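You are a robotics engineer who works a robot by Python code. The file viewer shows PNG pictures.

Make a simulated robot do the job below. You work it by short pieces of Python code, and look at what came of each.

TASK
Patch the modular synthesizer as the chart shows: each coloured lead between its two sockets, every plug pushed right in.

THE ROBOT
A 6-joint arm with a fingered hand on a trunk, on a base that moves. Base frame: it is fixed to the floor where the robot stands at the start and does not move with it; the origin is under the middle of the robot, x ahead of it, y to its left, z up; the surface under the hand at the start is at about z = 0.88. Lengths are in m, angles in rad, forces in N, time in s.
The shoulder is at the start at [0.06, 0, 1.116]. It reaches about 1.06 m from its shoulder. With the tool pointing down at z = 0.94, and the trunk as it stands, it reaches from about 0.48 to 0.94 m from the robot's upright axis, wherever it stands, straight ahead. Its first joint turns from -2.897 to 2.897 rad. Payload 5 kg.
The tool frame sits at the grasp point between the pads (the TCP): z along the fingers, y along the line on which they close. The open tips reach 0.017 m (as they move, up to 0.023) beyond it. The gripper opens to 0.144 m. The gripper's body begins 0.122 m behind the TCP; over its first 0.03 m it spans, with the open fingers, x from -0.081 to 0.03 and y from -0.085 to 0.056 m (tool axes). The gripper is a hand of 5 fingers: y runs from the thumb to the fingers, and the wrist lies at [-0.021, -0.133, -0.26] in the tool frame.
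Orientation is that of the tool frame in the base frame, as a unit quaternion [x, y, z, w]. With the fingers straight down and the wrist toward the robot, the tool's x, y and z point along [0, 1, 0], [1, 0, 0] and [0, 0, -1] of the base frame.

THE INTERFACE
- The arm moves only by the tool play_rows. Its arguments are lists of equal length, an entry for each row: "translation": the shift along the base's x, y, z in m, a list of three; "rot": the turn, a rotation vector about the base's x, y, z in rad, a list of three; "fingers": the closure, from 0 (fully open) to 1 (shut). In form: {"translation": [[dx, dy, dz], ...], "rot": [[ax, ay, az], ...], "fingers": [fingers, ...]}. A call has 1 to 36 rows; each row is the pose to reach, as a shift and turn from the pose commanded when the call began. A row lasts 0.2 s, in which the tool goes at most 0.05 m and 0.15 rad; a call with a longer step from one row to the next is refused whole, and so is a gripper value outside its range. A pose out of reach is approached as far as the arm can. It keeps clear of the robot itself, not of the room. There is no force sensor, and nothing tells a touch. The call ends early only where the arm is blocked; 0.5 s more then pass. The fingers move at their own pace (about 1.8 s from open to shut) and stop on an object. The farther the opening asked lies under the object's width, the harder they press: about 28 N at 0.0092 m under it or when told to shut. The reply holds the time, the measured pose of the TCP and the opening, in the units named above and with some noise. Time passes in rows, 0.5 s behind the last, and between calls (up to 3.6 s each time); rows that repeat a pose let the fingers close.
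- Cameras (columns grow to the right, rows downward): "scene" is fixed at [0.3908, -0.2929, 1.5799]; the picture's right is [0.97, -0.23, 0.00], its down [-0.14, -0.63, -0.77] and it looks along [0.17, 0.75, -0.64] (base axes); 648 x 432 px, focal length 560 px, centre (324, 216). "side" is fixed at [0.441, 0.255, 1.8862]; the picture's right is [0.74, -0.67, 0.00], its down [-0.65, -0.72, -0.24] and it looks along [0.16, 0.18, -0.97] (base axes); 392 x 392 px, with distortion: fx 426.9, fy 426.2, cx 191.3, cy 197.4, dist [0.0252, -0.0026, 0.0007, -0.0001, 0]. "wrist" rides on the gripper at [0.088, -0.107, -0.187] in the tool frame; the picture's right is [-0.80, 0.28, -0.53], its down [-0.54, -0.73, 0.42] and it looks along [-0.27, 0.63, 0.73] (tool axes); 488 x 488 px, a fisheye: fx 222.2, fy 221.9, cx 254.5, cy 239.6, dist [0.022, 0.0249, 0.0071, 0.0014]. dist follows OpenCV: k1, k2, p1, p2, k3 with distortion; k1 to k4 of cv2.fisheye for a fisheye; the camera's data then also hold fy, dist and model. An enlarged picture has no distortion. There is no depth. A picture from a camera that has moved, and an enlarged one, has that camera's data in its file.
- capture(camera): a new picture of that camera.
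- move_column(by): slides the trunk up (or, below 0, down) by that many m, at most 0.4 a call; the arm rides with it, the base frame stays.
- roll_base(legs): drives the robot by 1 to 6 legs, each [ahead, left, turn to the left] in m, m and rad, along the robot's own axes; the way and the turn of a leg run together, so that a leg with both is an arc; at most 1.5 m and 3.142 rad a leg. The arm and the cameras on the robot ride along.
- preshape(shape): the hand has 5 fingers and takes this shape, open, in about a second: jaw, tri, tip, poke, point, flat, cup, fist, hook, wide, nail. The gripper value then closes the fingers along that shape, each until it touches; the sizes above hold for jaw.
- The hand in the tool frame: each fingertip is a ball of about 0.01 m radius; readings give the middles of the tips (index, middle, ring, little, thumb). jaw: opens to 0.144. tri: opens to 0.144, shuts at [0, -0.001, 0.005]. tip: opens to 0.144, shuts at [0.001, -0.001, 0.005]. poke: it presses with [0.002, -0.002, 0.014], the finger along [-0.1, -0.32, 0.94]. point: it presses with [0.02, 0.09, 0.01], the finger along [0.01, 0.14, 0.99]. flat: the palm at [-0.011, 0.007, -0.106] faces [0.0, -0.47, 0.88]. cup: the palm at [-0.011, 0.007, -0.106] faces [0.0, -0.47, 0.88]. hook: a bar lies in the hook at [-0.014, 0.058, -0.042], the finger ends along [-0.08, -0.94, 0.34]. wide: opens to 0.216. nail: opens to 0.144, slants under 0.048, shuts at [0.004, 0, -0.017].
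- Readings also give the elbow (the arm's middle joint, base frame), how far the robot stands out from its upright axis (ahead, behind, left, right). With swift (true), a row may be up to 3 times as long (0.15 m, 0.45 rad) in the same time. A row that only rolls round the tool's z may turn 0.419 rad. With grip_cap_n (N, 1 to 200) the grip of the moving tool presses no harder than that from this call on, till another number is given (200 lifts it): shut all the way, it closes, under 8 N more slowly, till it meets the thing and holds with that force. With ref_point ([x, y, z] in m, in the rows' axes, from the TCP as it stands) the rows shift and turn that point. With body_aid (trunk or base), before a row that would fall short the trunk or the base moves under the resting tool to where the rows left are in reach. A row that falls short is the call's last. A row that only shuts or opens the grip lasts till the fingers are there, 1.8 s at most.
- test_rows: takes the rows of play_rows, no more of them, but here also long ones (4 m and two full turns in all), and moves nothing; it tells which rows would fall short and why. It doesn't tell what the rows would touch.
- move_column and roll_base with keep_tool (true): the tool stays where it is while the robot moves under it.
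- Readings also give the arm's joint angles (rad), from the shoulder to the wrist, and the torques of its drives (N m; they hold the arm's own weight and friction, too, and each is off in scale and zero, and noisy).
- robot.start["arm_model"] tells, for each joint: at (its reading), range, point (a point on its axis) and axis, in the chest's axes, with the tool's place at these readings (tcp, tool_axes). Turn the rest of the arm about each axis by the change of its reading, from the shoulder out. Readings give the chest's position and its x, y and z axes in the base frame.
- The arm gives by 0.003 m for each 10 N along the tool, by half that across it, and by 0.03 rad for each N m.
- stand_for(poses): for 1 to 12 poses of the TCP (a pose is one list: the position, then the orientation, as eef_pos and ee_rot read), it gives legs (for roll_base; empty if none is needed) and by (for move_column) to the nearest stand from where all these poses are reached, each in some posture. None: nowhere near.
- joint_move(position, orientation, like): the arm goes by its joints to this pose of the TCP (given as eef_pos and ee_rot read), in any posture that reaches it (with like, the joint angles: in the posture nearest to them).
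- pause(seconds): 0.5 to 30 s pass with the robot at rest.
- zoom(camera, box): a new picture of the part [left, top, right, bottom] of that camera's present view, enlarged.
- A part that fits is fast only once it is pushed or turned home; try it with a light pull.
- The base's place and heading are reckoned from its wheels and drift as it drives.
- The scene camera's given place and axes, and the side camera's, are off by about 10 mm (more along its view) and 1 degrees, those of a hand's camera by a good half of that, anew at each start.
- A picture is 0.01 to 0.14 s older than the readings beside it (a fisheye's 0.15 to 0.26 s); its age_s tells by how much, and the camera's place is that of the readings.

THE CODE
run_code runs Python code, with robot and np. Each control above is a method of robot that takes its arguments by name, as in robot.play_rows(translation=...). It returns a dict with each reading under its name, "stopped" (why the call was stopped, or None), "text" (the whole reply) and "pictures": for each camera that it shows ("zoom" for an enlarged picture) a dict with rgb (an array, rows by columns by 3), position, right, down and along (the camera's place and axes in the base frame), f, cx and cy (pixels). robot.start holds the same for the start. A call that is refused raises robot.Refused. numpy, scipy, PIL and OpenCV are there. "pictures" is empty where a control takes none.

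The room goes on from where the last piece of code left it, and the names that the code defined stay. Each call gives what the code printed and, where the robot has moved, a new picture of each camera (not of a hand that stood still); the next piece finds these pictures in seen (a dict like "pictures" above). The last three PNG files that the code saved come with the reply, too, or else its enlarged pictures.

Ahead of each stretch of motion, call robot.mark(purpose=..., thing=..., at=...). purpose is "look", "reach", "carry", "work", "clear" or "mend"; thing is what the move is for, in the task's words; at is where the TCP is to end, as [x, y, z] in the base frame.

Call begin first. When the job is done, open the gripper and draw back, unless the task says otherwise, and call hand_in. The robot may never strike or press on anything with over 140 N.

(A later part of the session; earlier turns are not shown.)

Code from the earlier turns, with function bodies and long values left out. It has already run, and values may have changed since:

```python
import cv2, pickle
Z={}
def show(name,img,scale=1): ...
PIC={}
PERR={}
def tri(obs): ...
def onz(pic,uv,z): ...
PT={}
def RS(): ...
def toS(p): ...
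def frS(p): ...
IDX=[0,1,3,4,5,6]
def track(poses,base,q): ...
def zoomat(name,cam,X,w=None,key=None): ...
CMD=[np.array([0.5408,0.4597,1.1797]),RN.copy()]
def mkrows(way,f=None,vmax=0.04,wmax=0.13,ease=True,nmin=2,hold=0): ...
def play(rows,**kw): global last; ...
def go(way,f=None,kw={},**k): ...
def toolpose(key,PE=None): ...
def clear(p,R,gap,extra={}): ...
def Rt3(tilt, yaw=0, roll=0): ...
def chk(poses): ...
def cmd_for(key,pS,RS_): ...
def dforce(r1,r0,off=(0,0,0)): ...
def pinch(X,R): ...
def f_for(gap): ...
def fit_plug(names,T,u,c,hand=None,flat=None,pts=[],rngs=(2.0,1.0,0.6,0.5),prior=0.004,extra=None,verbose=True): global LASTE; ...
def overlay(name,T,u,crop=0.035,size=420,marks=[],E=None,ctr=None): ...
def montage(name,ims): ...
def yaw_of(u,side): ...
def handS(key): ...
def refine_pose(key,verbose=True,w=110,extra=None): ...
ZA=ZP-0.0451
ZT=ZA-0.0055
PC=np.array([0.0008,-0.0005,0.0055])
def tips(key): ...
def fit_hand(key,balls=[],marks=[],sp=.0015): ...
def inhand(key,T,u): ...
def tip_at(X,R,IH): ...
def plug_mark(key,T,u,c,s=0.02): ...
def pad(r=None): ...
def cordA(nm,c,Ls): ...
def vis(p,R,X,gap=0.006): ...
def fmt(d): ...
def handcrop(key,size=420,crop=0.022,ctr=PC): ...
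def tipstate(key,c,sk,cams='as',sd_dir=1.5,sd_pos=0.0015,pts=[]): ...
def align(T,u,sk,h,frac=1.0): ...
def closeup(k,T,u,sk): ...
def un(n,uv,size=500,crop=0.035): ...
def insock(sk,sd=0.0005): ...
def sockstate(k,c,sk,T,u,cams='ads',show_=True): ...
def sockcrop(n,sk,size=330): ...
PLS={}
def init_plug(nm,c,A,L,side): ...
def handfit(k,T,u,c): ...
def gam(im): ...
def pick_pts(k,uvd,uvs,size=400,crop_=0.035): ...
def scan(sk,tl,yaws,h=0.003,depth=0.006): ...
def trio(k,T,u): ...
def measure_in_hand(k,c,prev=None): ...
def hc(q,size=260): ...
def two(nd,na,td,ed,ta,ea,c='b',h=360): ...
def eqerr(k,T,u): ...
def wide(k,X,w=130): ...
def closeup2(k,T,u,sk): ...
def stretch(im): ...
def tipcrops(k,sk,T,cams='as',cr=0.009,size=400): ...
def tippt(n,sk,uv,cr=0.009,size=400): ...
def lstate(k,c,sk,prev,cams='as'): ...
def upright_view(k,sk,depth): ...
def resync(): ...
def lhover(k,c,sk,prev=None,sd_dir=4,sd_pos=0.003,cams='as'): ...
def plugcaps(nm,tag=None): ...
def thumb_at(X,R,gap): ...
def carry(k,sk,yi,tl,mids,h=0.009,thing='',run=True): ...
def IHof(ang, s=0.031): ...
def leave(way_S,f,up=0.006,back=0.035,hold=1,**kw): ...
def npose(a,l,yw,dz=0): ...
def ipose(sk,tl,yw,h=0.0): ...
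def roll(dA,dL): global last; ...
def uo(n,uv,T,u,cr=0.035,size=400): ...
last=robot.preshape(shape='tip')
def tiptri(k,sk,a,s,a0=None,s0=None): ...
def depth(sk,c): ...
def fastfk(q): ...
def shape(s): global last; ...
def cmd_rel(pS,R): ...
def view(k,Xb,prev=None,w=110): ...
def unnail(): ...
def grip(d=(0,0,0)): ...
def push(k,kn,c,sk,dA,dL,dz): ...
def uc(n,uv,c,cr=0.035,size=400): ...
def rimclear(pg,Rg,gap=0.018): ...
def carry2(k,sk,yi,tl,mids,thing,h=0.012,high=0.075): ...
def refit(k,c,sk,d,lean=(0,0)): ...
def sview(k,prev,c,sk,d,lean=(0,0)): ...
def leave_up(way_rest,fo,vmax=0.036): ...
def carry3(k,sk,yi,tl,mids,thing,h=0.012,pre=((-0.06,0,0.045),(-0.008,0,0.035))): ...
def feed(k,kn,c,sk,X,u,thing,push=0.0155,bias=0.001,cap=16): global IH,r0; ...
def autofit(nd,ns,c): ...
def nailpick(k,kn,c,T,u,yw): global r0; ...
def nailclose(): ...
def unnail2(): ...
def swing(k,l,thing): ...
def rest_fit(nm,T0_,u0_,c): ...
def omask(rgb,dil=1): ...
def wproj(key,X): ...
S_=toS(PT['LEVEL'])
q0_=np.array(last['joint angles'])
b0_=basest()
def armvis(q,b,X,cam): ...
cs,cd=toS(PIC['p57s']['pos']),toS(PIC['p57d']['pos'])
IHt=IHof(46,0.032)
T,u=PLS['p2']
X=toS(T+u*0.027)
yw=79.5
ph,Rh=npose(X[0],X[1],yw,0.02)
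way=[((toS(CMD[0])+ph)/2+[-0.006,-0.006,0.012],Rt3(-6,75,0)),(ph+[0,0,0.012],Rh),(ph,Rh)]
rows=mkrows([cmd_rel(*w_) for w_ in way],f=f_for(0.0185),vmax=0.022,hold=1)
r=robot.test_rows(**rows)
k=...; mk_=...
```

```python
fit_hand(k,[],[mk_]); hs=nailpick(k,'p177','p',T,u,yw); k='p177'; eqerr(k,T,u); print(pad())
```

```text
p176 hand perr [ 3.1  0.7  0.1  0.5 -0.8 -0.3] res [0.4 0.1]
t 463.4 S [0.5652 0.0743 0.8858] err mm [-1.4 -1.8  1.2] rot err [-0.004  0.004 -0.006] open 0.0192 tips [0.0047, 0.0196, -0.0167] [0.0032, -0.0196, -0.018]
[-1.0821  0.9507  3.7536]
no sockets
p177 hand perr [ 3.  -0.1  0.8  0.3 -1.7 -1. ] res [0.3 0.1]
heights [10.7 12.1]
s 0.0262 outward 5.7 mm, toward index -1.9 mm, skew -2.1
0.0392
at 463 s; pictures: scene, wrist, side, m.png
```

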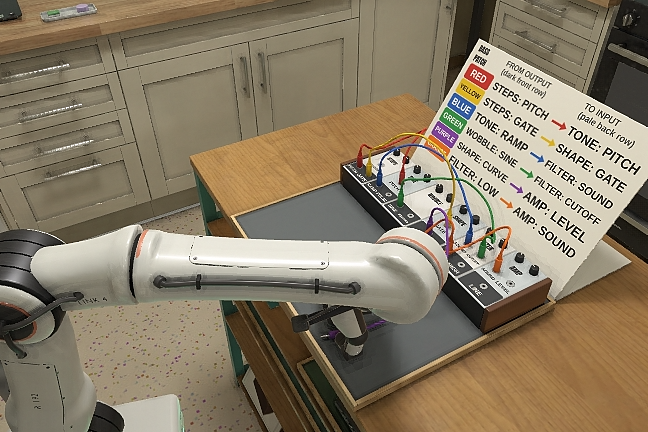

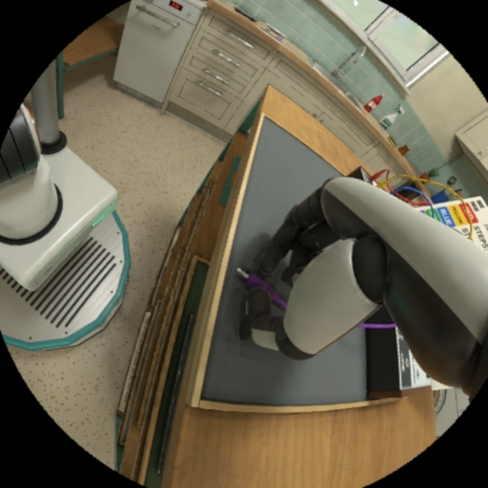

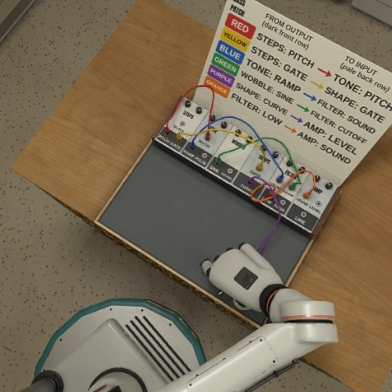

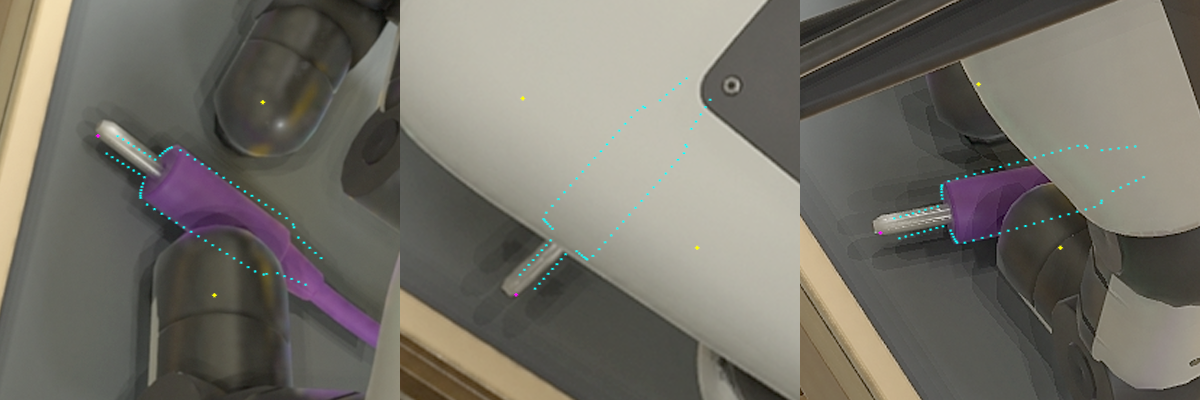

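```python
ok=nailclose(); print(ok)
kp=k; k='p178'; view(k,T+u*0.026,prev=kp)
u0_=frS([np.sin(np.radians(76)),-np.cos(np.radians(76)),0]); M=T+u*0.027
T,u=fit_plug([k+'a',k+'s',k+'d'],M-u0_*0.027,u0_,'p',hand=handS(k),rngs=(3,2,1,0.6,0.5),prior=0.002,flat=ZA); print(yaw_of(u,'L'),'heights',np.round([1000*(x[2]-ZT) for x in tips(k)],1)); eqerr(k,T,u); trio(k,T,u); IH=inhand(k,T,u); print(IH)
```

```text
t 465.3 S [0.5654 0.0743 0.886 ] err mm [-1.1 -1.8  1.4] rot err [-0.005  0.002 -0.008] open 0.0047 tips [0.0053, 0.0101, -0.0157] [0.0039, -0.0166, -0.018]
pad 0.0267
True
fit {'p178a': 25, 'p178s': 18, 'p178d': 0} med 0.14 mm; tip [0.5387 0.0783 0.8966] u [ 0.9757 -0.2189 -0.0082] sd mm [0.1  0.15 0.21 0.35 0.17]
77.35551234115607 heights [ 9.8 12.2]
s 0.0260 outward 5.3 mm, toward index 1.5 mm, skew -5.0
(array([ 0.0304, -0.0012, -0.0106]), array([-0.9993, -0.0357,  0.0079]))
at 465 s; pictures: scene, wrist, side, m.png
```

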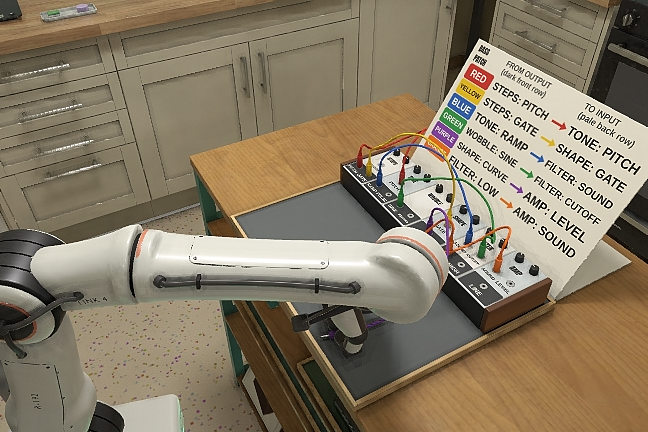

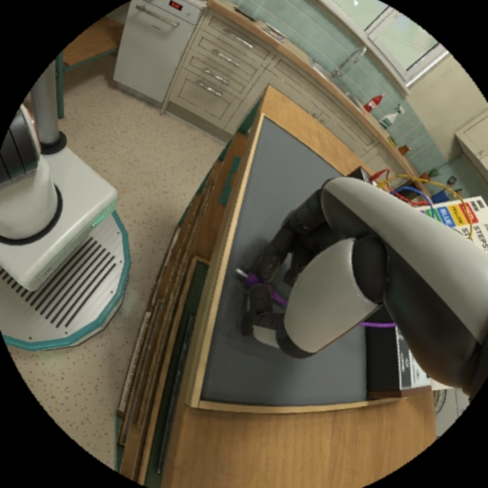

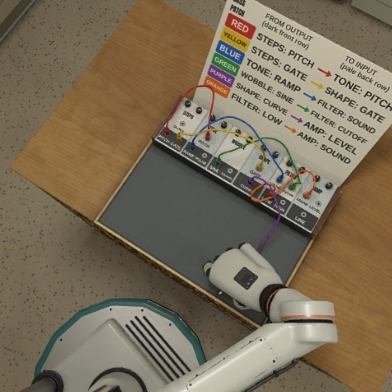

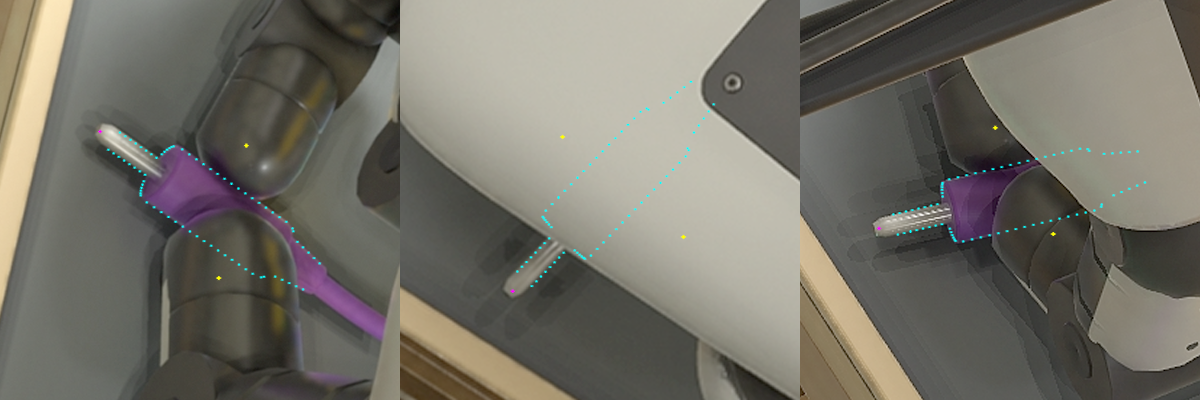

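```python
Rp=Rt3(0,85,0); up_=Rp@IH[1]; print(up_)
tipS=np.array([0.4815,0.108,0.8978]); pp=tip_at(tipS,Rp,IH)
p_,R_=toolpose(k); pS=toS(p_); RS_=RS().T@R_
way=[(pS+[0,0,0.008],RS_),(pS+[-0.008,0.005,0.016],RS_),(pp+[0.006,-0.004,0.014],Rp),(pp+[0,0,0.006],Rp),(pp,Rp)]; chk(way)
off=np.array([0,0,0.001])
w=[(cmd_for(k,*w_)[0]+off,cmd_for(k,*w_)[1]) for w_ in way]
rows=mkrows(w,vmax=0.013,hold=1); print(len(rows['rot'])); r=robot.test_rows(**rows); print(r['text'].split('\n')[0])
if r['text'].startswith('every row'):
    robot.mark(purpose='carry',thing='second plug of the purple lead',at=[float(x) for x in w[-1][0]]); play(rows); print(pad())
    kp=k; k='p179'; T1=frS(tipS); u1=frS(up_); view(k,T1+u1*0.026,prev=kp)
    print([toS(x) for x in tips(k)]); trio(k,T1,u1)
```

```text
[ 0.9924 -0.1227 -0.0079]
[0.569 0.074 0.894] [ 0.21  0.03  1.6  -0.11  2.11 -2.57] err 0.0 sv 0.11
[0.561 0.079 0.902] [ 0.21  0.01  1.6  -0.12  2.13 -2.57] err 0.0 sv 0.109
[0.518 0.103 0.901] [ 0.2  -0.1   1.72 -0.17  2.19 -2.68] err 0.0 sv 0.11
[0.512 0.107 0.893] [ 0.19 -0.12  1.76 -0.15  2.16 -2.67] err 0.0 sv 0.11
[0.512 0.107 0.887] [ 0.19 -0.12  1.77 -0.14  2.14 -2.67] err 0.0 sv 0.113
10
every row is in reach
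t 467.5 S [0.5086 0.1078 0.8868] err mm [-1.1 -0.9 -0. ] rot err [0.    0.003 0.   ] open 0.0025 tips [0.0048, 0.0088, -0.0167] [0.0039, -0.0166, -0.018]
0.0254
[array([0.5081, 0.1153, 0.9044]), array([0.5069, 0.0899, 0.9055])]
at 468 s; pictures: scene, wrist, side, m.png
```

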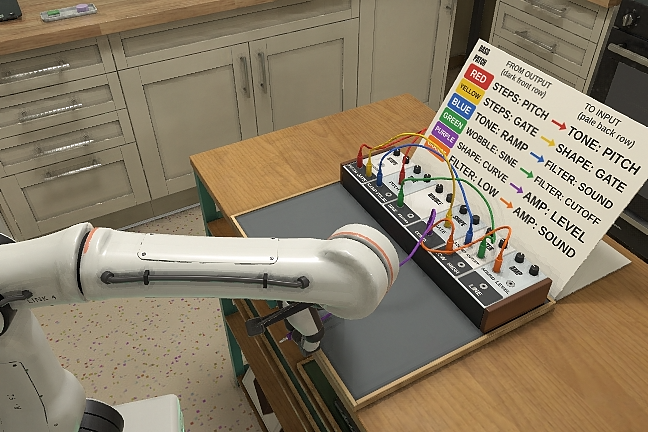

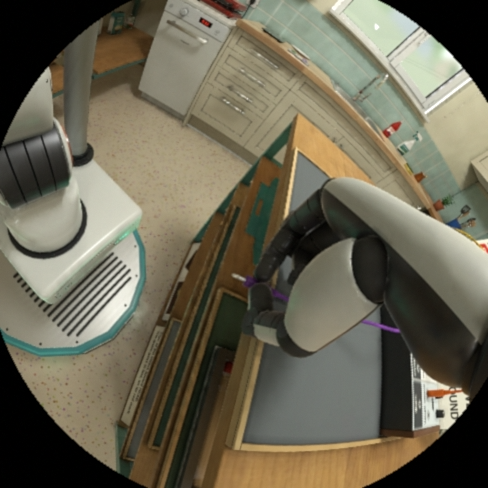

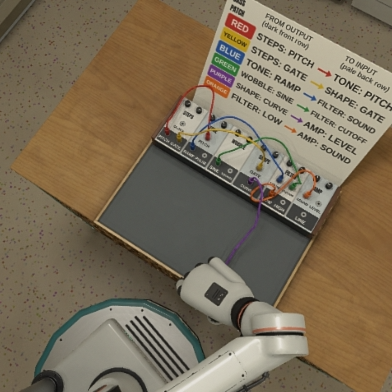

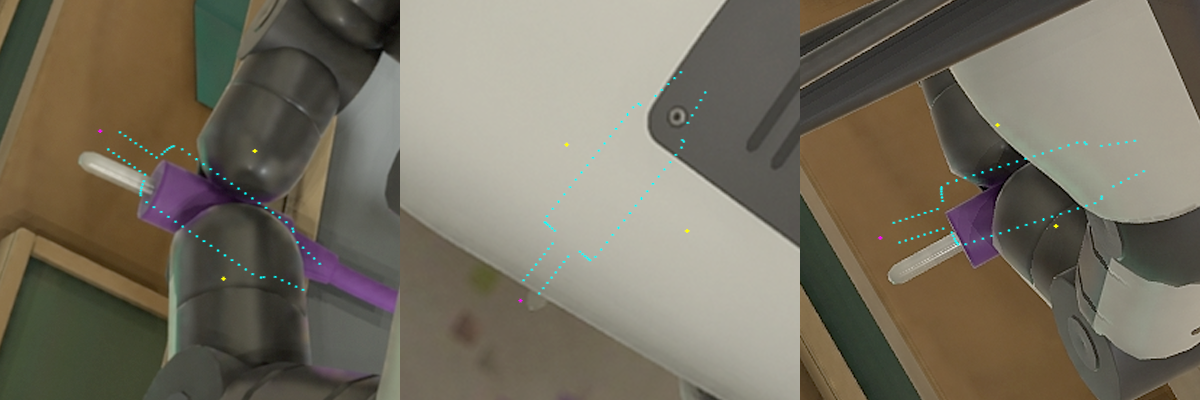

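```python
ta=tri([uo(k+'a',(86,160),T1,u1),uo(k+'s',(95,275),T1,u1)]); ba=tri([uo(k+'a',(150,188),T1,u1),uo(k+'s',(161,240),T1,u1)]); print(toS(ta),toS(ba))
T,u=fit_plug([k+'a',k+'s'],ta,ba-ta,'p',hand=handS(k),rngs=(2,1,0.6,0.5),prior=0.003); print(yaw_of(u,'L'),np.degrees(np.arcsin(u[2])),[toS(T+u*s_) for s_ in (0.039,0.044,0.049)]); eqerr(k,T,u); trio(k,T,u)
```

```text
[0.4828 0.1053 0.8906] [0.4957 0.1056 0.8918]
fit {'p179a': 15, 'p179s': 19} med 0.05 mm; tip [0.4839 0.1088 0.8843] u [ 0.9773 -0.0297  0.2096] sd mm [0.18 0.49 0.7  0.77 0.53]
88.25986829711796 12.09997699638571 [array([0.522 , 0.1077, 0.8925]), array([0.5269, 0.1075, 0.8935]), array([0.5317, 0.1074, 0.8946])]
s 0.0276 outward 15.0 mm, toward index 6.2 mm, skew 0.4
at 468 s; pictures: m.png
```

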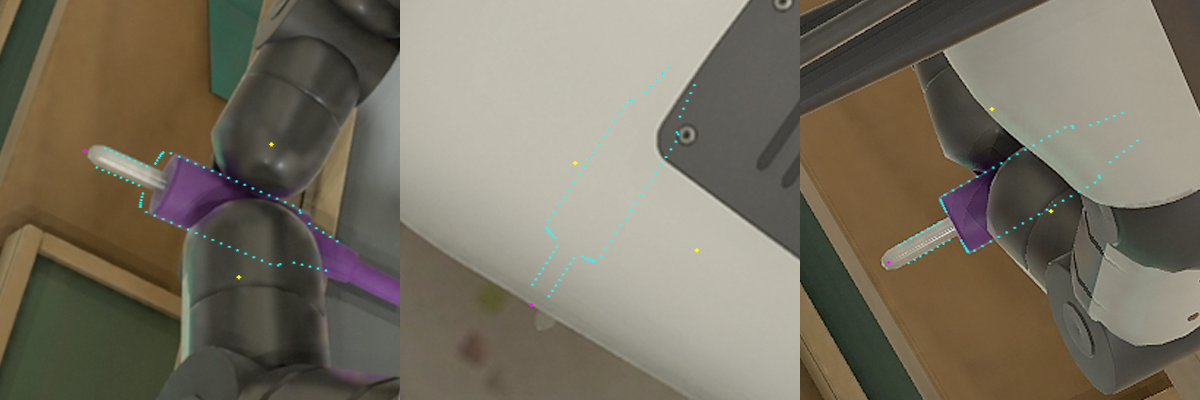

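```python
robot.mark(purpose='clear',thing='second plug of the purple lead',at=[float(x) for x in CMD[0]+frS([-0.004,0,0.048])])
fo=f_for(0.021)
tr=[(-0.0005,0,-0.0035),(-0.0005,0,-0.004),(-0.0005,0,-0.003),(-0.0005,0,0.007),(-0.002,0,0.027),(-0.004,0,0.048)]
play(dict(translation=[frS(t).tolist() for t in tr],rot=[[0,0,0]]*6,fingers=[1.0,f_for(0.016),fo,fo,f_for(0.035),f_for(0.05)]))
robot.mark(purpose='reach',thing='second plug of the purple lead',at=[float(x) for x in frS([0.508,0.105,0.895])])
shape('tip')
k='p180'; PERR[k]=PERR['p179'].copy(); Xc=frS([0.507,0.105,0.888]); view(k,Xc)
montage('m',[gam(overlay(k+c_,None,None,ctr=Xc,size=400)) for c_ in 'ads'])
```

```text
t 470.0 S [0.5042 0.1078 0.9361] err mm [-1.5 -1.   1.3] rot err [-0.    -0.001  0.   ] open 0.0447 tips [0.0026, 0.0339, -0.0154] [0.0022, -0.0345, -0.0173]
at 472 s; pictures: scene, wrist, side, m.png
```

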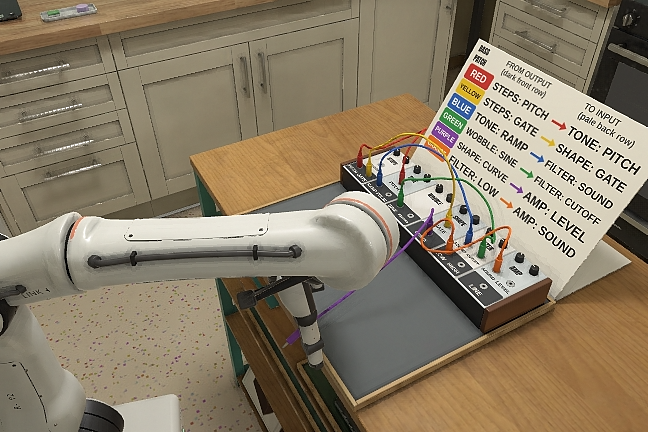

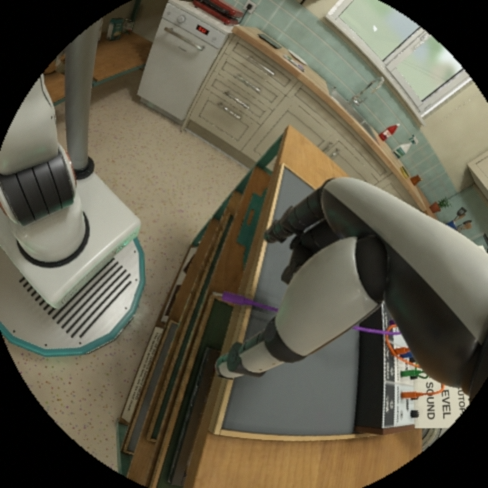

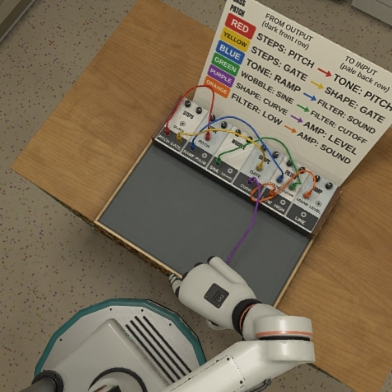

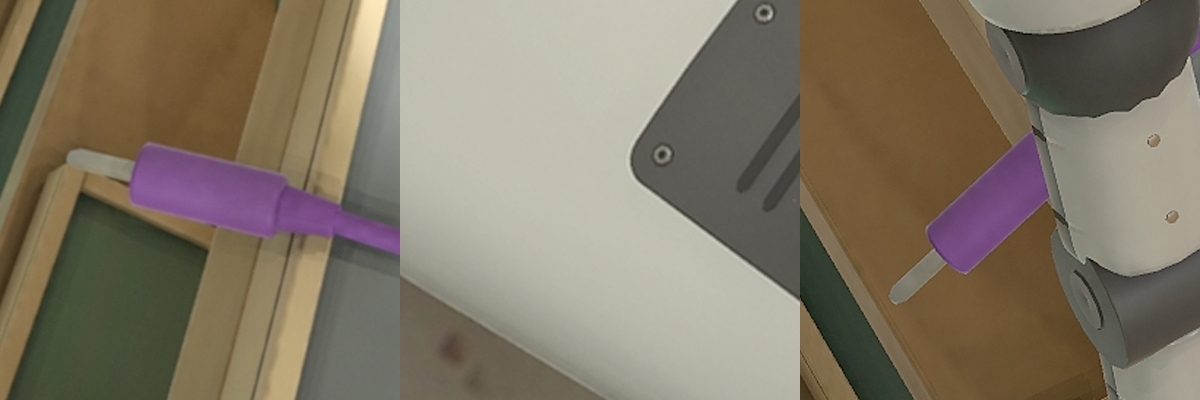

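```python
ta=tri([uc(k+'a',(73,157),Xc),uc(k+'s',(97,297),Xc)]); ba=tri([uc(k+'a',(137,173),Xc),uc(k+'s',(146,252),Xc)]); print(toS(ta),toS(ba))
def rimex(T_,u_):
    t,d=toS(T_),toS(u_); n=np.array([-d[2],0,d[0]]); n/=np.linalg.norm(n); return np.array([((t-[0.523,0,0.894])@n-0.0034)/0.0006])
T0_=frS([0.487,0.105,0.873]); u0_=frS([0.83,0,0.56])
ta=onz(*uc(k+'s',(97,297),Xc),0.873); 
T,u=fit_plug([k+'a',k+'s'],ta,u0_,'p',hand=handS(k),rngs=(4,3,2,1,0.6,0.5),prior=0.005,extra=rimex,pts=[(*uc(k+'s',(99,295),Xc),0.0),(*uc(k+'a',(75,157),Xc),0.0)]); print(yaw_of(u,'L'),np.degrees(np.arcsin(u[2])),[toS(T+u*s_) for s_ in (0.032,0.039,0.044,0.049)]); trio(k,T,u)
```

```text
[0.4892 0.1115 0.865 ] [0.4988 0.1102 0.8735]
fit {'p180a': 58, 'p180s': 29} med 0.13 mm; tip [0.4898 0.1111 0.8663] u [ 0.8004 -0.048   0.5976] sd mm [0.06 0.13 0.19 0.25 0.12]
86.56454348128516 36.69762627353217 [array([0.5154, 0.1096, 0.8854]), array([0.521 , 0.1093, 0.8896]), array([0.525 , 0.109 , 0.8926]), array([0.529 , 0.1088, 0.8956])]
at 472 s; pictures: m.png
```

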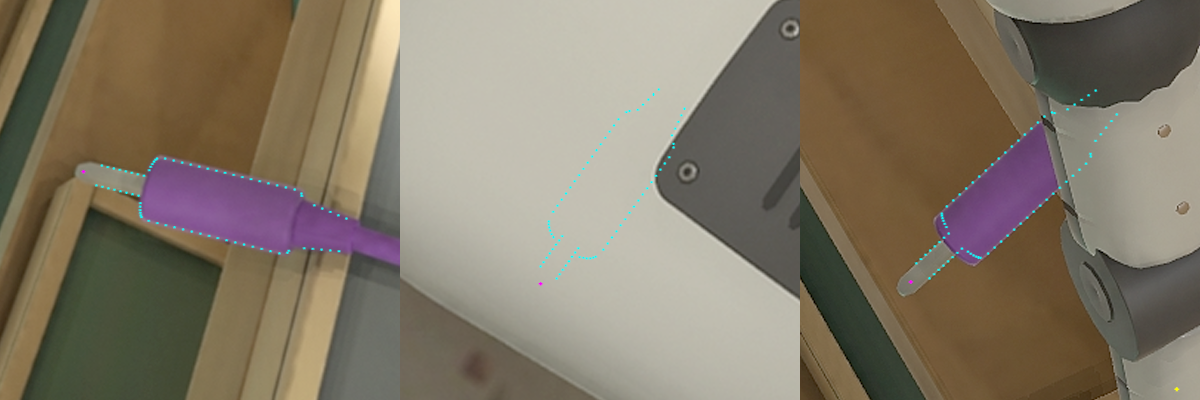

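```python
o_=PIC[k+'s']['pos']; d_=(T-o_)/np.linalg.norm(T-o_)
from scipy.optimize import brentq as _bq
t_=_bq(lambda t: rimex(T+d_*t,u)[0],-0.03,0.03); T=T+d_*t_; print(t_,toS(T))
u_p=u.copy(); T,u=fit_plug([k+'s'],T,u,'p',hand=handS(k),rngs=(1.5,1,0.6,0.5),prior=0.002,extra=lambda a,b:np.r_[rimex(a,b)*2,(b-u_p)/0.02]); Ts,us=toS(T),toS(u); print(yaw_of(u,'L'),np.degrees(np.arcsin(u[2])),[toS(T+u*s_) for s_ in (0.032,0.039,0.044,0.049)])
mk_=plug_mark(k,T,u,'p'); fit_hand(k,[],[mk_])
Rh=Rt3(18,86,0); X=Ts+us*0.032; ph=pinch(X+[-0.002,0,0.022],Rh); fo=f_for(0.018); print(rimclear(ph,Rh),fmt(vis(ph,Rh,Ts+us*0.015,0.018)))
for tl in (10,14,18): print(tl,rimclear(pinch(X,Rt3(tl,86,0)),Rt3(tl,86,0)),fmt(vis(pinch(X,Rt3(tl,86,0)),Rt3(tl,86,0),Ts+us*0.01,0.018)))
chk([(ph,Rh)])
```

```text
-0.0073916197128267615 [0.4882 0.107  0.8722]
fit {'p180s': 39} med 0.05 mm; tip [0.4868 0.1072 0.8709] u [ 0.7969 -0.0519  0.6019] sd mm [0.05 0.31 0.41 0.37 0.11]
86.27105127548673 37.006271407547786 [array([0.5123, 0.1056, 0.8901]), array([0.5178, 0.1052, 0.8943]), array([0.5218, 0.105 , 0.8973]), array([0.5258, 0.1047, 0.9004])]
p180 hand perr [ 2.5 -1.4 -0.1 -1.3 -1.8 -1.3] res [0.1 0.3]
(np.float64(13.2), 't10') s:9.0(t10) d:12.0(i10) a:4.0(t10)
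10 (np.float64(0.1), 'i1') s:13.0(t10) d:16.0(i10) a:13.0(t10)
14 (np.float64(-0.4), 'i1') s:13.0(t10) d:16.0(i10) a:12.0(t10)
18 (np.float64(-0.9), 'i1') s:13.0(t10) d:16.0(i10) a:11.0(t10)
[0.513 0.106 0.917] [ 0.13  0.1   1.51 -0.52  2.62 -2.77] err 0.0001 sv 0.071
at 474 s; pictures: 1660_zoom.png
```

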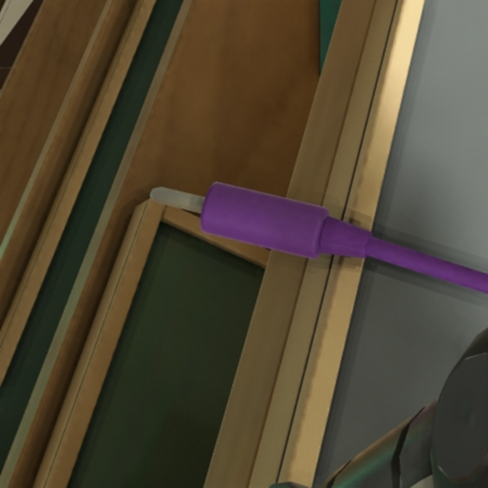

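```python
Rh=Rt3(12,86,0); X=Ts+us*0.0305; ph=pinch(X+[-0.002,0,0.018],Rh); print(rimclear(ph,Rh))
rows=mkrows([cmd_for(k,ph,Rh)],f=fo,nmin=8,hold=1); r=robot.test_rows(**rows); print(r['text'].split('\n')[0])
if r['text'].startswith('every row'):
    play(rows); kp=k; k='p181'; view(k,T+u*0.026,prev=kp)
    T2,u2=fit_plug([k+'d',k+'s'],T,u,'p',hand=handS(k),rngs=(3,2,1,0.6,0.5),prior=0.003)
    mk_=plug_mark(k,T2,u2,'p'); fit_hand(k,[],[mk_]); print(yaw_of(u2,'L'),np.degrees(np.arcsin(u2[2])),[toS(T2+u2*s_) for s_ in (0.031,0.044)],[toS(x) for x in tips(k)]); trio(k,T2,u2)
```

```text
(np.float64(10.3), 'i10')
every row is in reach
t 478.3 S [0.5098 0.1067 0.9104] err mm [-0.5 -2.1 -0.7] rot err [ 0.001  0.004 -0.002] open 0.0203 tips [0.0005, 0.0153, 0.0048] [0.0006, -0.0203, 0.0037]
fit {'p181d': 33, 'p181s': 31} med 0.07 mm; tip [0.4863 0.1067 0.8716] u [ 0.8083 -0.0421  0.5873] sd mm [0.05 0.04 0.09 0.21 0.12]
p181 hand perr [ 2.4 -0.2  0.1 -0.1 -1.7 -0.8] res [0.2 0.1]
87.0200752761117 35.96687329722536 [array([0.5114, 0.1054, 0.8898]), array([0.5219, 0.1048, 0.8974])] [array([0.5118, 0.1217, 0.905 ]), array([0.5094, 0.0862, 0.906 ])]
at 478 s; pictures: scene, wrist, side, m.png
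```

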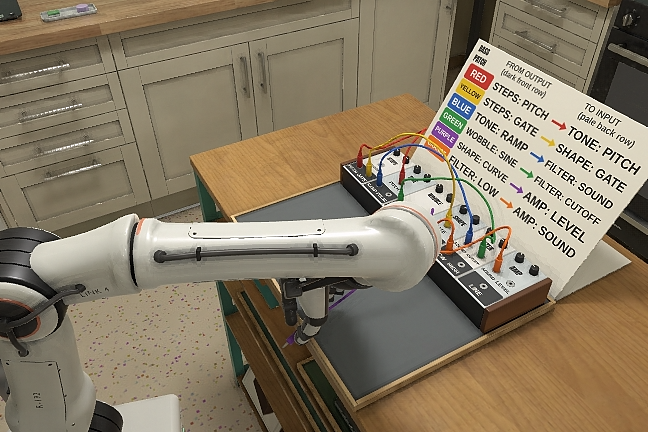

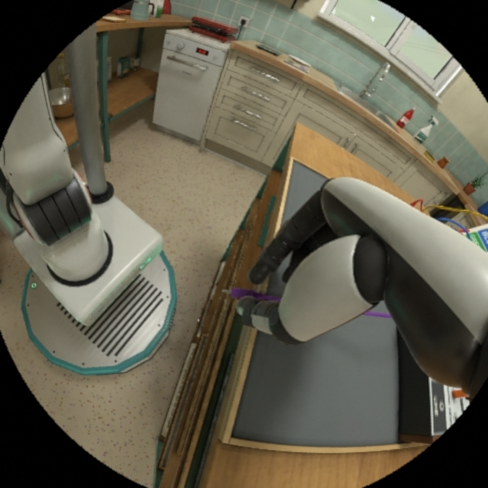

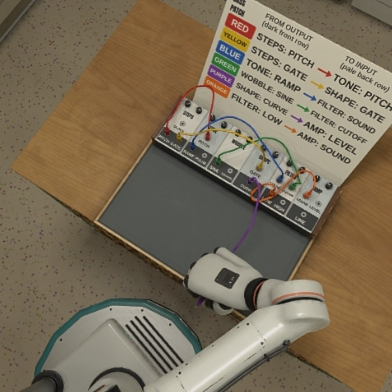

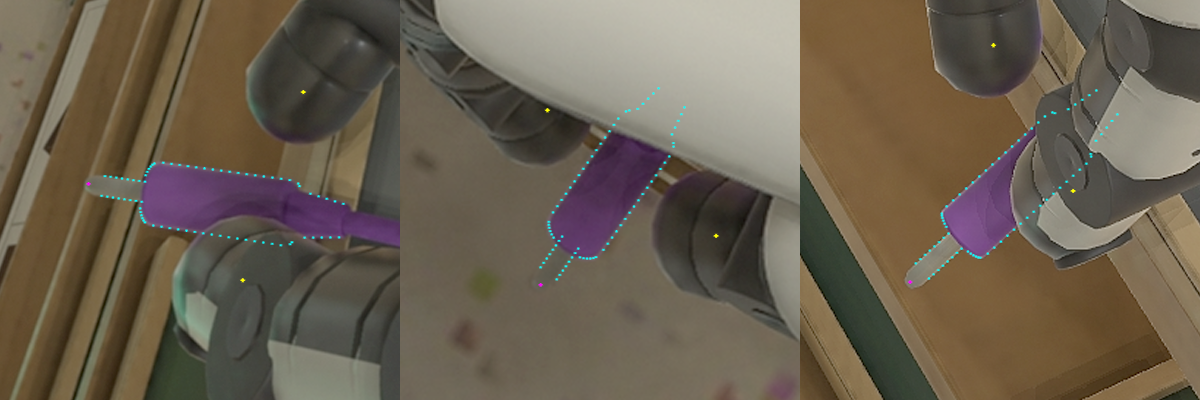

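```python
T,u=T2,u2; Ts,us=toS(T),toS(u)
Rg=Rt3(11,86,0); X=Ts+us*0.0305; pg=pinch(X,Rg); print(X,rimclear(pg,Rg))
r0=last; go([cmd_for(k,pg+[-0.001,0,0.006],Rg),cmd_for(k,pg,Rg)],nmin=4,hold=1); print(dforce(last,r0,PC)[0])
kp=k; k='p182'; view(k,T+u*0.026,prev=kp)
T2,u2=fit_plug([k+'d',k+'s'],T,u,'p',hand=handS(k),rngs=(2,1,0.6,0.5),prior=0.001,extra=lambda a,b:(b-u)/0.03)
mk_=plug_mark(k,T2,u2,'p'); fit_hand(k,[],[mk_]); v,n_,y_=eqerr(k,T2,u2); print([toS(x) for x in tips(k)],pad()); trio(k,T2,u2)
```

```text
[0.511  0.1054 0.8895] (np.float64(1.0), 'i1')
t 479.5 S [0.5096 0.1057 0.895 ] err mm [-1.2 -2.5 -0.2] rot err [-0.001  0.004 -0.002] open 0.0186 tips [0.0013, 0.0176, 0.0058] [0.0002, -0.0201, 0.0031]
[-0.3391 -0.6351  0.8699]
fit {'p182d': 22, 'p182s': 19} med 0.07 mm; tip [0.4858 0.1049 0.8673] u [ 0.7813 -0.0123  0.624 ] sd mm [0.1  0.07 0.12 0.29 0.14]
p182 hand perr [ 5.2 -0.5 -0.  -0.4 -2.3 -1.2] res [0.2 0.2]
s 0.0341 outward 1.4 mm, toward index 0.8 mm, skew -1.8
[array([0.512 , 0.1227, 0.8885]), array([0.511 , 0.0849, 0.8909])] 0.0377
at 480 s; pictures: scene, wrist, side, m.png
```

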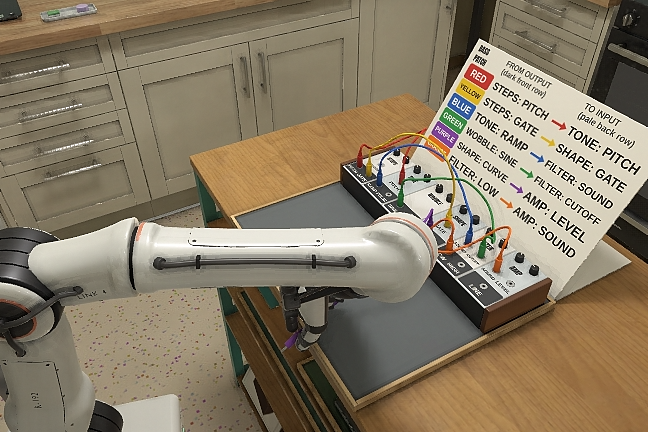

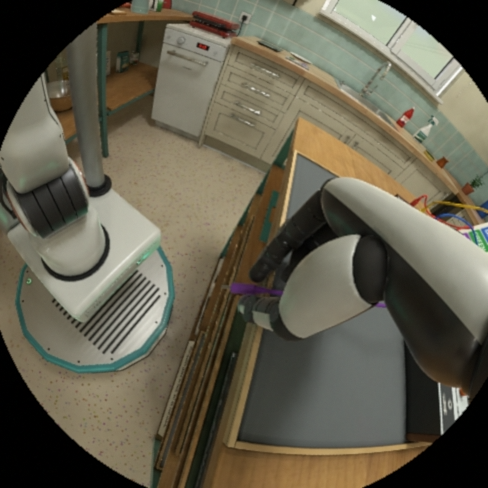

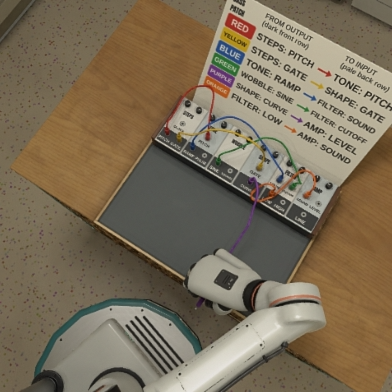

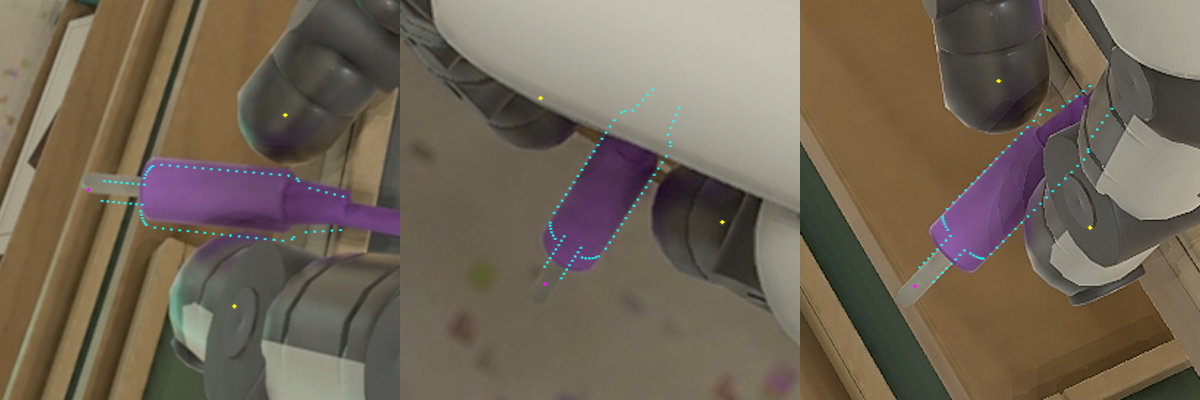

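```python
PERR[k]=PERR[kp].copy()
T2,u2=fit_plug([k+'d',k+'s'],T2-u2*0.0035,u2,'p',hand=handS(k),rngs=(2,1,0.6,0.5),prior=0.003)
print(toS(T2),yaw_of(u2,'L'),np.degrees(np.arcsin(u2[2])))
mk_=plug_mark(k,T2,u2,'p'); fit_hand(k,[],[mk_]); v,n_,y_=eqerr(k,T2,u2); print([toS(x) for x in tips(k)],pad()); trio(k,T2,u2)
```

```text
fit {'p182d': 35, 'p182s': 36} med 0.04 mm; tip [0.4833 0.1049 0.8651] u [ 0.7781 -0.0104  0.6281] sd mm [0.04 0.05 0.08 0.19 0.07]
[0.4833 0.1049 0.8651] 89.23130194935412 38.908041913298014
p182 hand perr [ 4.3 -0.8 -0.2 -0.8 -2.2 -1.2] res [0.2 0.3]
s 0.0365 outward 1.8 mm, toward index 1.0 mm, skew -1.8
[array([0.511 , 0.1225, 0.8882]), array([0.5101, 0.0848, 0.8907])] 0.0377
at 480 s; pictures: m.png
```

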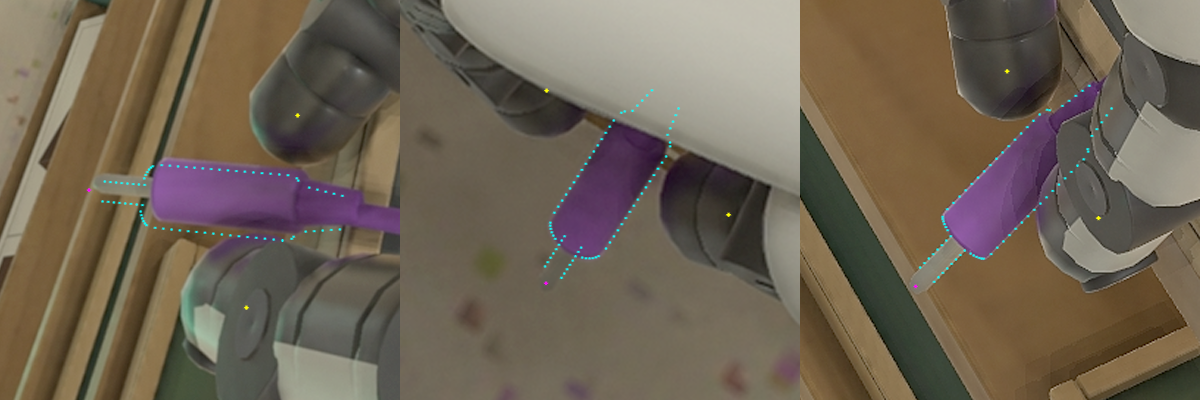

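```python
m1=(*uo(k+'a',(101,182),T2,u2),T2); m2=(*uo(k+'a',(303,200),T2,u2),T2+u2*0.039)
fit_hand(k,[],[m1,m2]); mk_=plug_mark(k,T2,u2,'p'); fit_hand(k,[(k+'s',0,60,200),(k+'d',4,100,230)],[mk_]); v,n_,y_=eqerr(k,T2,u2); print([toS(x) for x in tips(k)]); trio(k,T2,u2)
```

```text
p182 hand perr [ 3.4 -2.7 -0.9 -2.3 -2.1 -1.1] res [0.  0.3 0.  0.1]
p182 hand perr [ 4.7  0.8 -3.6 -0.8 -1.9 -1.2] res [-0.9 -4.9  0.2  0.7  0.3 -0.5]
s 0.0349 outward -1.3 mm, toward index -0.6 mm, skew -1.8
[array([0.5118, 0.1239, 0.8848]), array([0.5108, 0.0862, 0.8872])]
at 480 s; pictures: m.png
```

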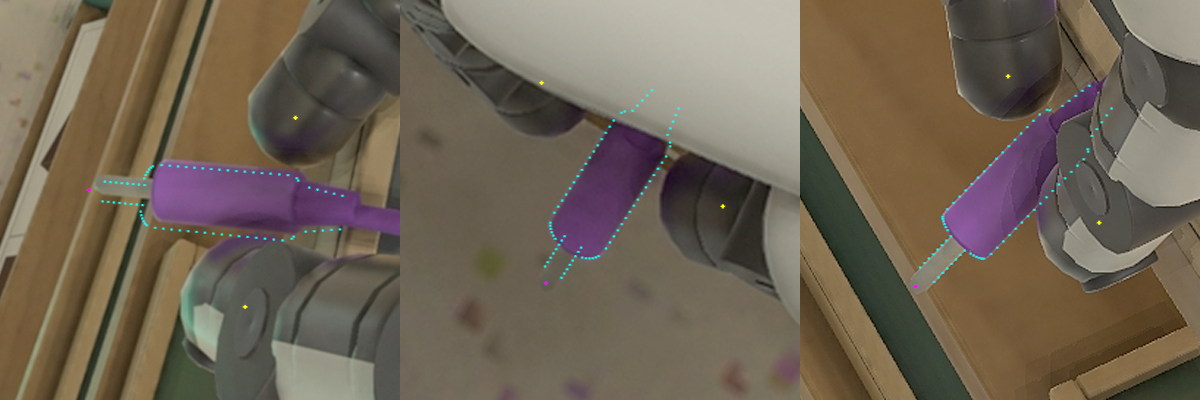

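```python
kp='p181'; k='p183'; view(k,T2+u2*0.026,prev=kp)
T3,u3=fit_plug([k+'d',k+'s'],T2,u2,'p',hand=handS(k),rngs=(3,2,1,0.6,0.5),prior=0.003)
print(toS(T3),yaw_of(u3,'L'),np.degrees(np.arcsin(u3[2])))
mk_=plug_mark(k,T3,u3,'p'); fit_hand(k,[],[mk_]); v,n_,y_=eqerr(k,T3,u3); print([toS(x) for x in tips(k)],pad()); trio(k,T3,u3)
```

```text
fit {'p183d': 36, 'p183s': 38} med 0.06 mm; tip [0.4833 0.105  0.865 ] u [ 0.7745 -0.0159  0.6324] sd mm [0.04 0.05 0.08 0.19 0.07]
[0.4833 0.105  0.865 ] 88.82226881712602 39.22706446562779
p183 hand perr [ 4.3 -0.9 -0.2 -0.8 -2.2 -1.2] res [0.2 0.3]
s 0.0366 outward 1.8 mm, toward index 1.0 mm, skew -2.1
[array([0.511 , 0.1224, 0.8883]), array([0.51  , 0.0847, 0.8908])] 0.0377
at 480 s; pictures: m.png
```

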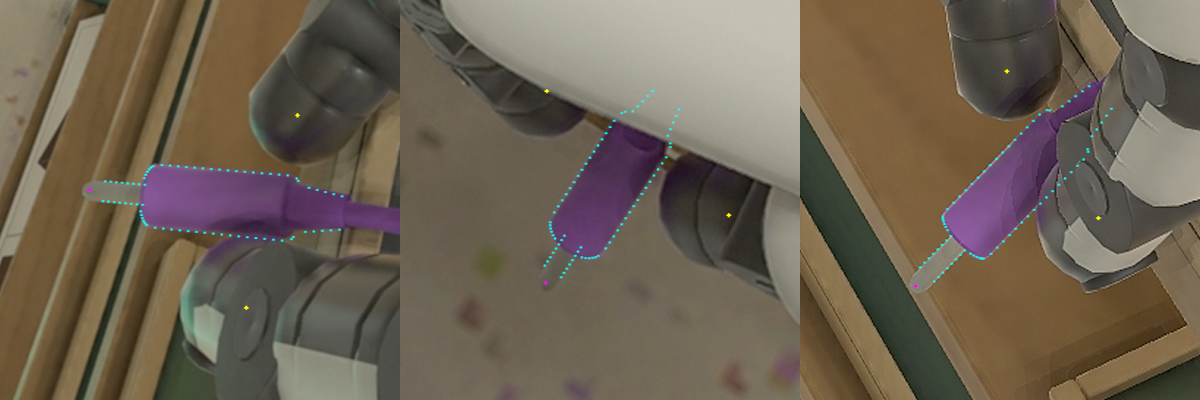

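```python
T,u=T3,u3; Ts,us=toS(T),toS(u)
Rg=Rt3(9.5,87,0); d=-u*0.0048+n_*0.0016; p_,R_=toolpose(k); X=toS(p_+R_@PC+d); pg=pinch(X,Rg); print(X,rimclear(pg,Rg))
go([cmd_for(k,pg,Rg)],nmin=3,hold=1)
kp=k; k='p184'; view(k,T+u*0.026,prev=kp)
T3,u3=fit_plug([k+'d',k+'s'],T,u,'p',hand=handS(k),rngs=(3,2,1,0.6,0.5),prior=0.002)
mk_=plug_mark(k,T3,u3,'p'); fit_hand(k,[],[mk_]); v,n_,y_=eqerr(k,T3,u3); print([toS(x) for x in tips(k)],pad()); trio(k,T3,u3)
```

```text
[0.5076 0.1042 0.8854] (np.float64(3.1), 't1')
t 480.9 S [0.5067 0.1069 0.8913] err mm [-1.3 -1.3  0.4] rot err [-0.005  0.    -0.004] open 0.0186 tips [0.0013, 0.0176, 0.0058] [0.0002, -0.0201, 0.0031]
fit {'p184d': 29, 'p184s': 41} med 0.06 mm; tip [0.4833 0.1049 0.865 ] u [ 0.7778 -0.0101  0.6285] sd mm [0.05 0.09 0.12 0.34 0.07]
p184 hand perr [ 4.1 -0.5  0.  -0.4 -2.1 -1.1] res [0.2 0.2]
s 0.0335 outward -0.2 mm, toward index 1.2 mm, skew -2.4
[array([0.5098, 0.1223, 0.8847]), array([0.5092, 0.0845, 0.8874])] 0.0377
at 481 s; pictures: scene, wrist, side, m.png
```

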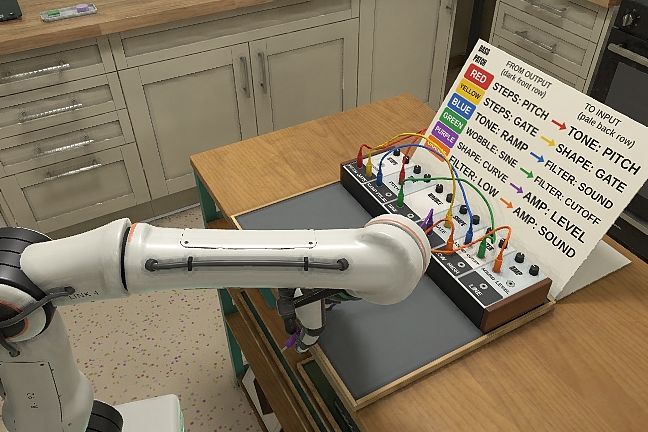

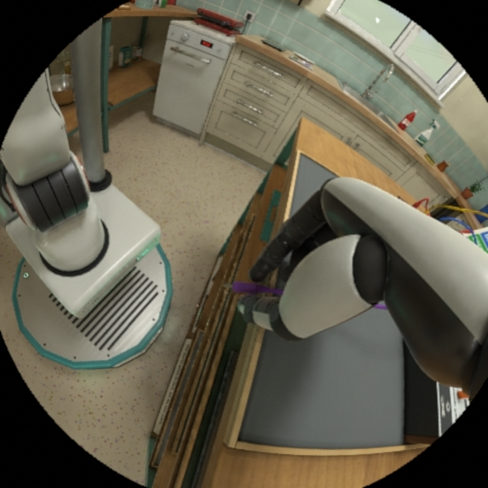

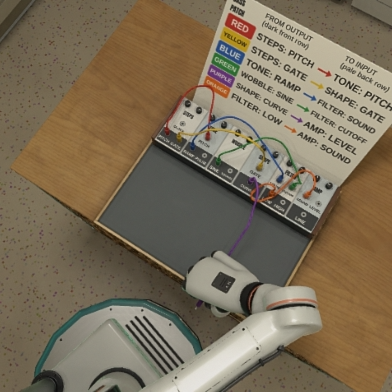

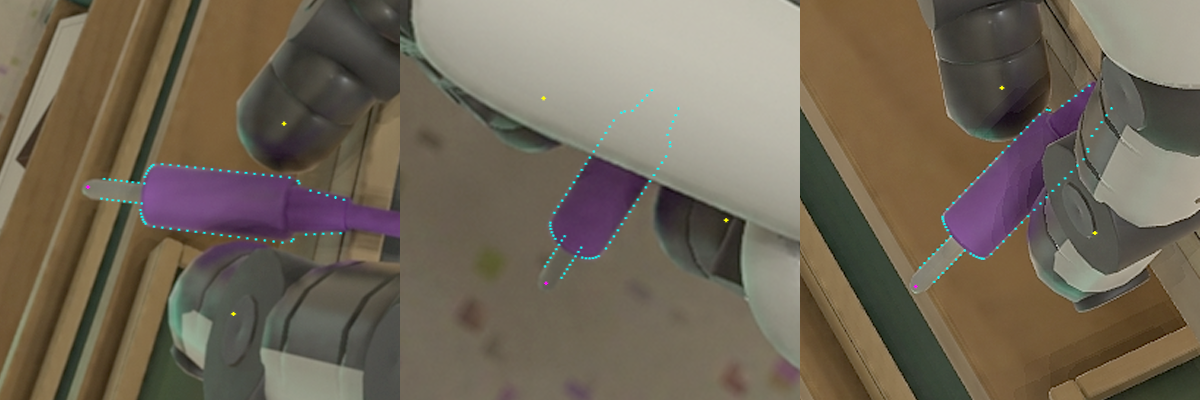

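```python
T,u=T3,u3
grip(toS(-u*0.001))
kp=k; k='p185'; view(k,T+u*0.026,prev=kp)
T2,u2=fit_plug([k+'a',k+'d',k+'s'],T,u,'p',hand=handS(k),rngs=(3,2,1,0.6,0.5),prior=0.002); eqerr(k,T2,u2); trio(k,T2,u2); IH=inhand(k,T2,u2); print(IH,np.degrees(np.arctan2(-IH[1][2],-IH[1][0])))
T,u=T2,u2
scan('LEVEL',-42,[0,8,15,22])
zoomat('c_s','scene',PT['CUTOFF']+[0,0,0.04],w=200); zoomat('c_d','side',PT['CUTOFF']+[0,0,0.04],w=130)
show('m2',np.hstack([gam(Z['c_s']['rgb']),cv2.resize(gam(Z['c_d']['rgb']),(432,432))]))
```

```text
t 482.4 S [0.5065 0.1057 0.889 ] err mm [-0.7 -2.5 -1.3] rot err [-0.003  0.002 -0.004] open 0.0041 tips [0.0016, 0.0121, 0.0064] [0.0003, -0.0153, 0.0034]
pad 0.0274
fit {'p185a': 31, 'p185d': 22, 'p185s': 29} med 0.11 mm; tip [0.483  0.1032 0.8641] u [0.7841 0.0551 0.6182] sd mm [0.05 0.12 0.18 0.4  0.1 ]
s 0.0331 outward 0.6 mm, toward index 2.1 mm, skew -0.9
(array([ 0.0225, -0.0027,  0.0311]), array([-0.6671,  0.0965, -0.7387])) 47.91341041561993
0 s:8.0(t10) d:-6.0(t1) a:18.0(t10) | synth:15.3(t10) knob:21.8(i1) ASOUND:16.9(t1) maxA 0.88 [-0.28  0.2   1.34 -1.05  1.03 -0.21] 0.0 0.088
8 s:6.0(t10) d:-5.0(t1) a:18.0(t10) | synth:15.3(t10) knob:23.0(i1) ASOUND:15.5(i1) maxA 0.876 [-0.23  0.14  1.42 -0.87  0.87 -0.35] 0.0 0.084
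15 s:5.0(t10) d:-3.0(t1) a:18.0(t10) | synth:15.3(t10) knob:24.2(i1) ASOUND:12.2(i2) maxA 0.872 [-0.18  0.1   1.47 -0.67  0.75 -0.53] 0.0 0.077
22 s:3.0(t10) d:-3.0(body) a:18.0(t10) | synth:15.3(t10) CUTOFF:24.9(i2) ASOUND:8.8(i2) maxA 0.868 [-0.13  0.07  1.5  -0.42  0.67 -0.79] 0.0 0.071
at 482 s; pictures: scene, wrist, side, m.png, m2.png
```

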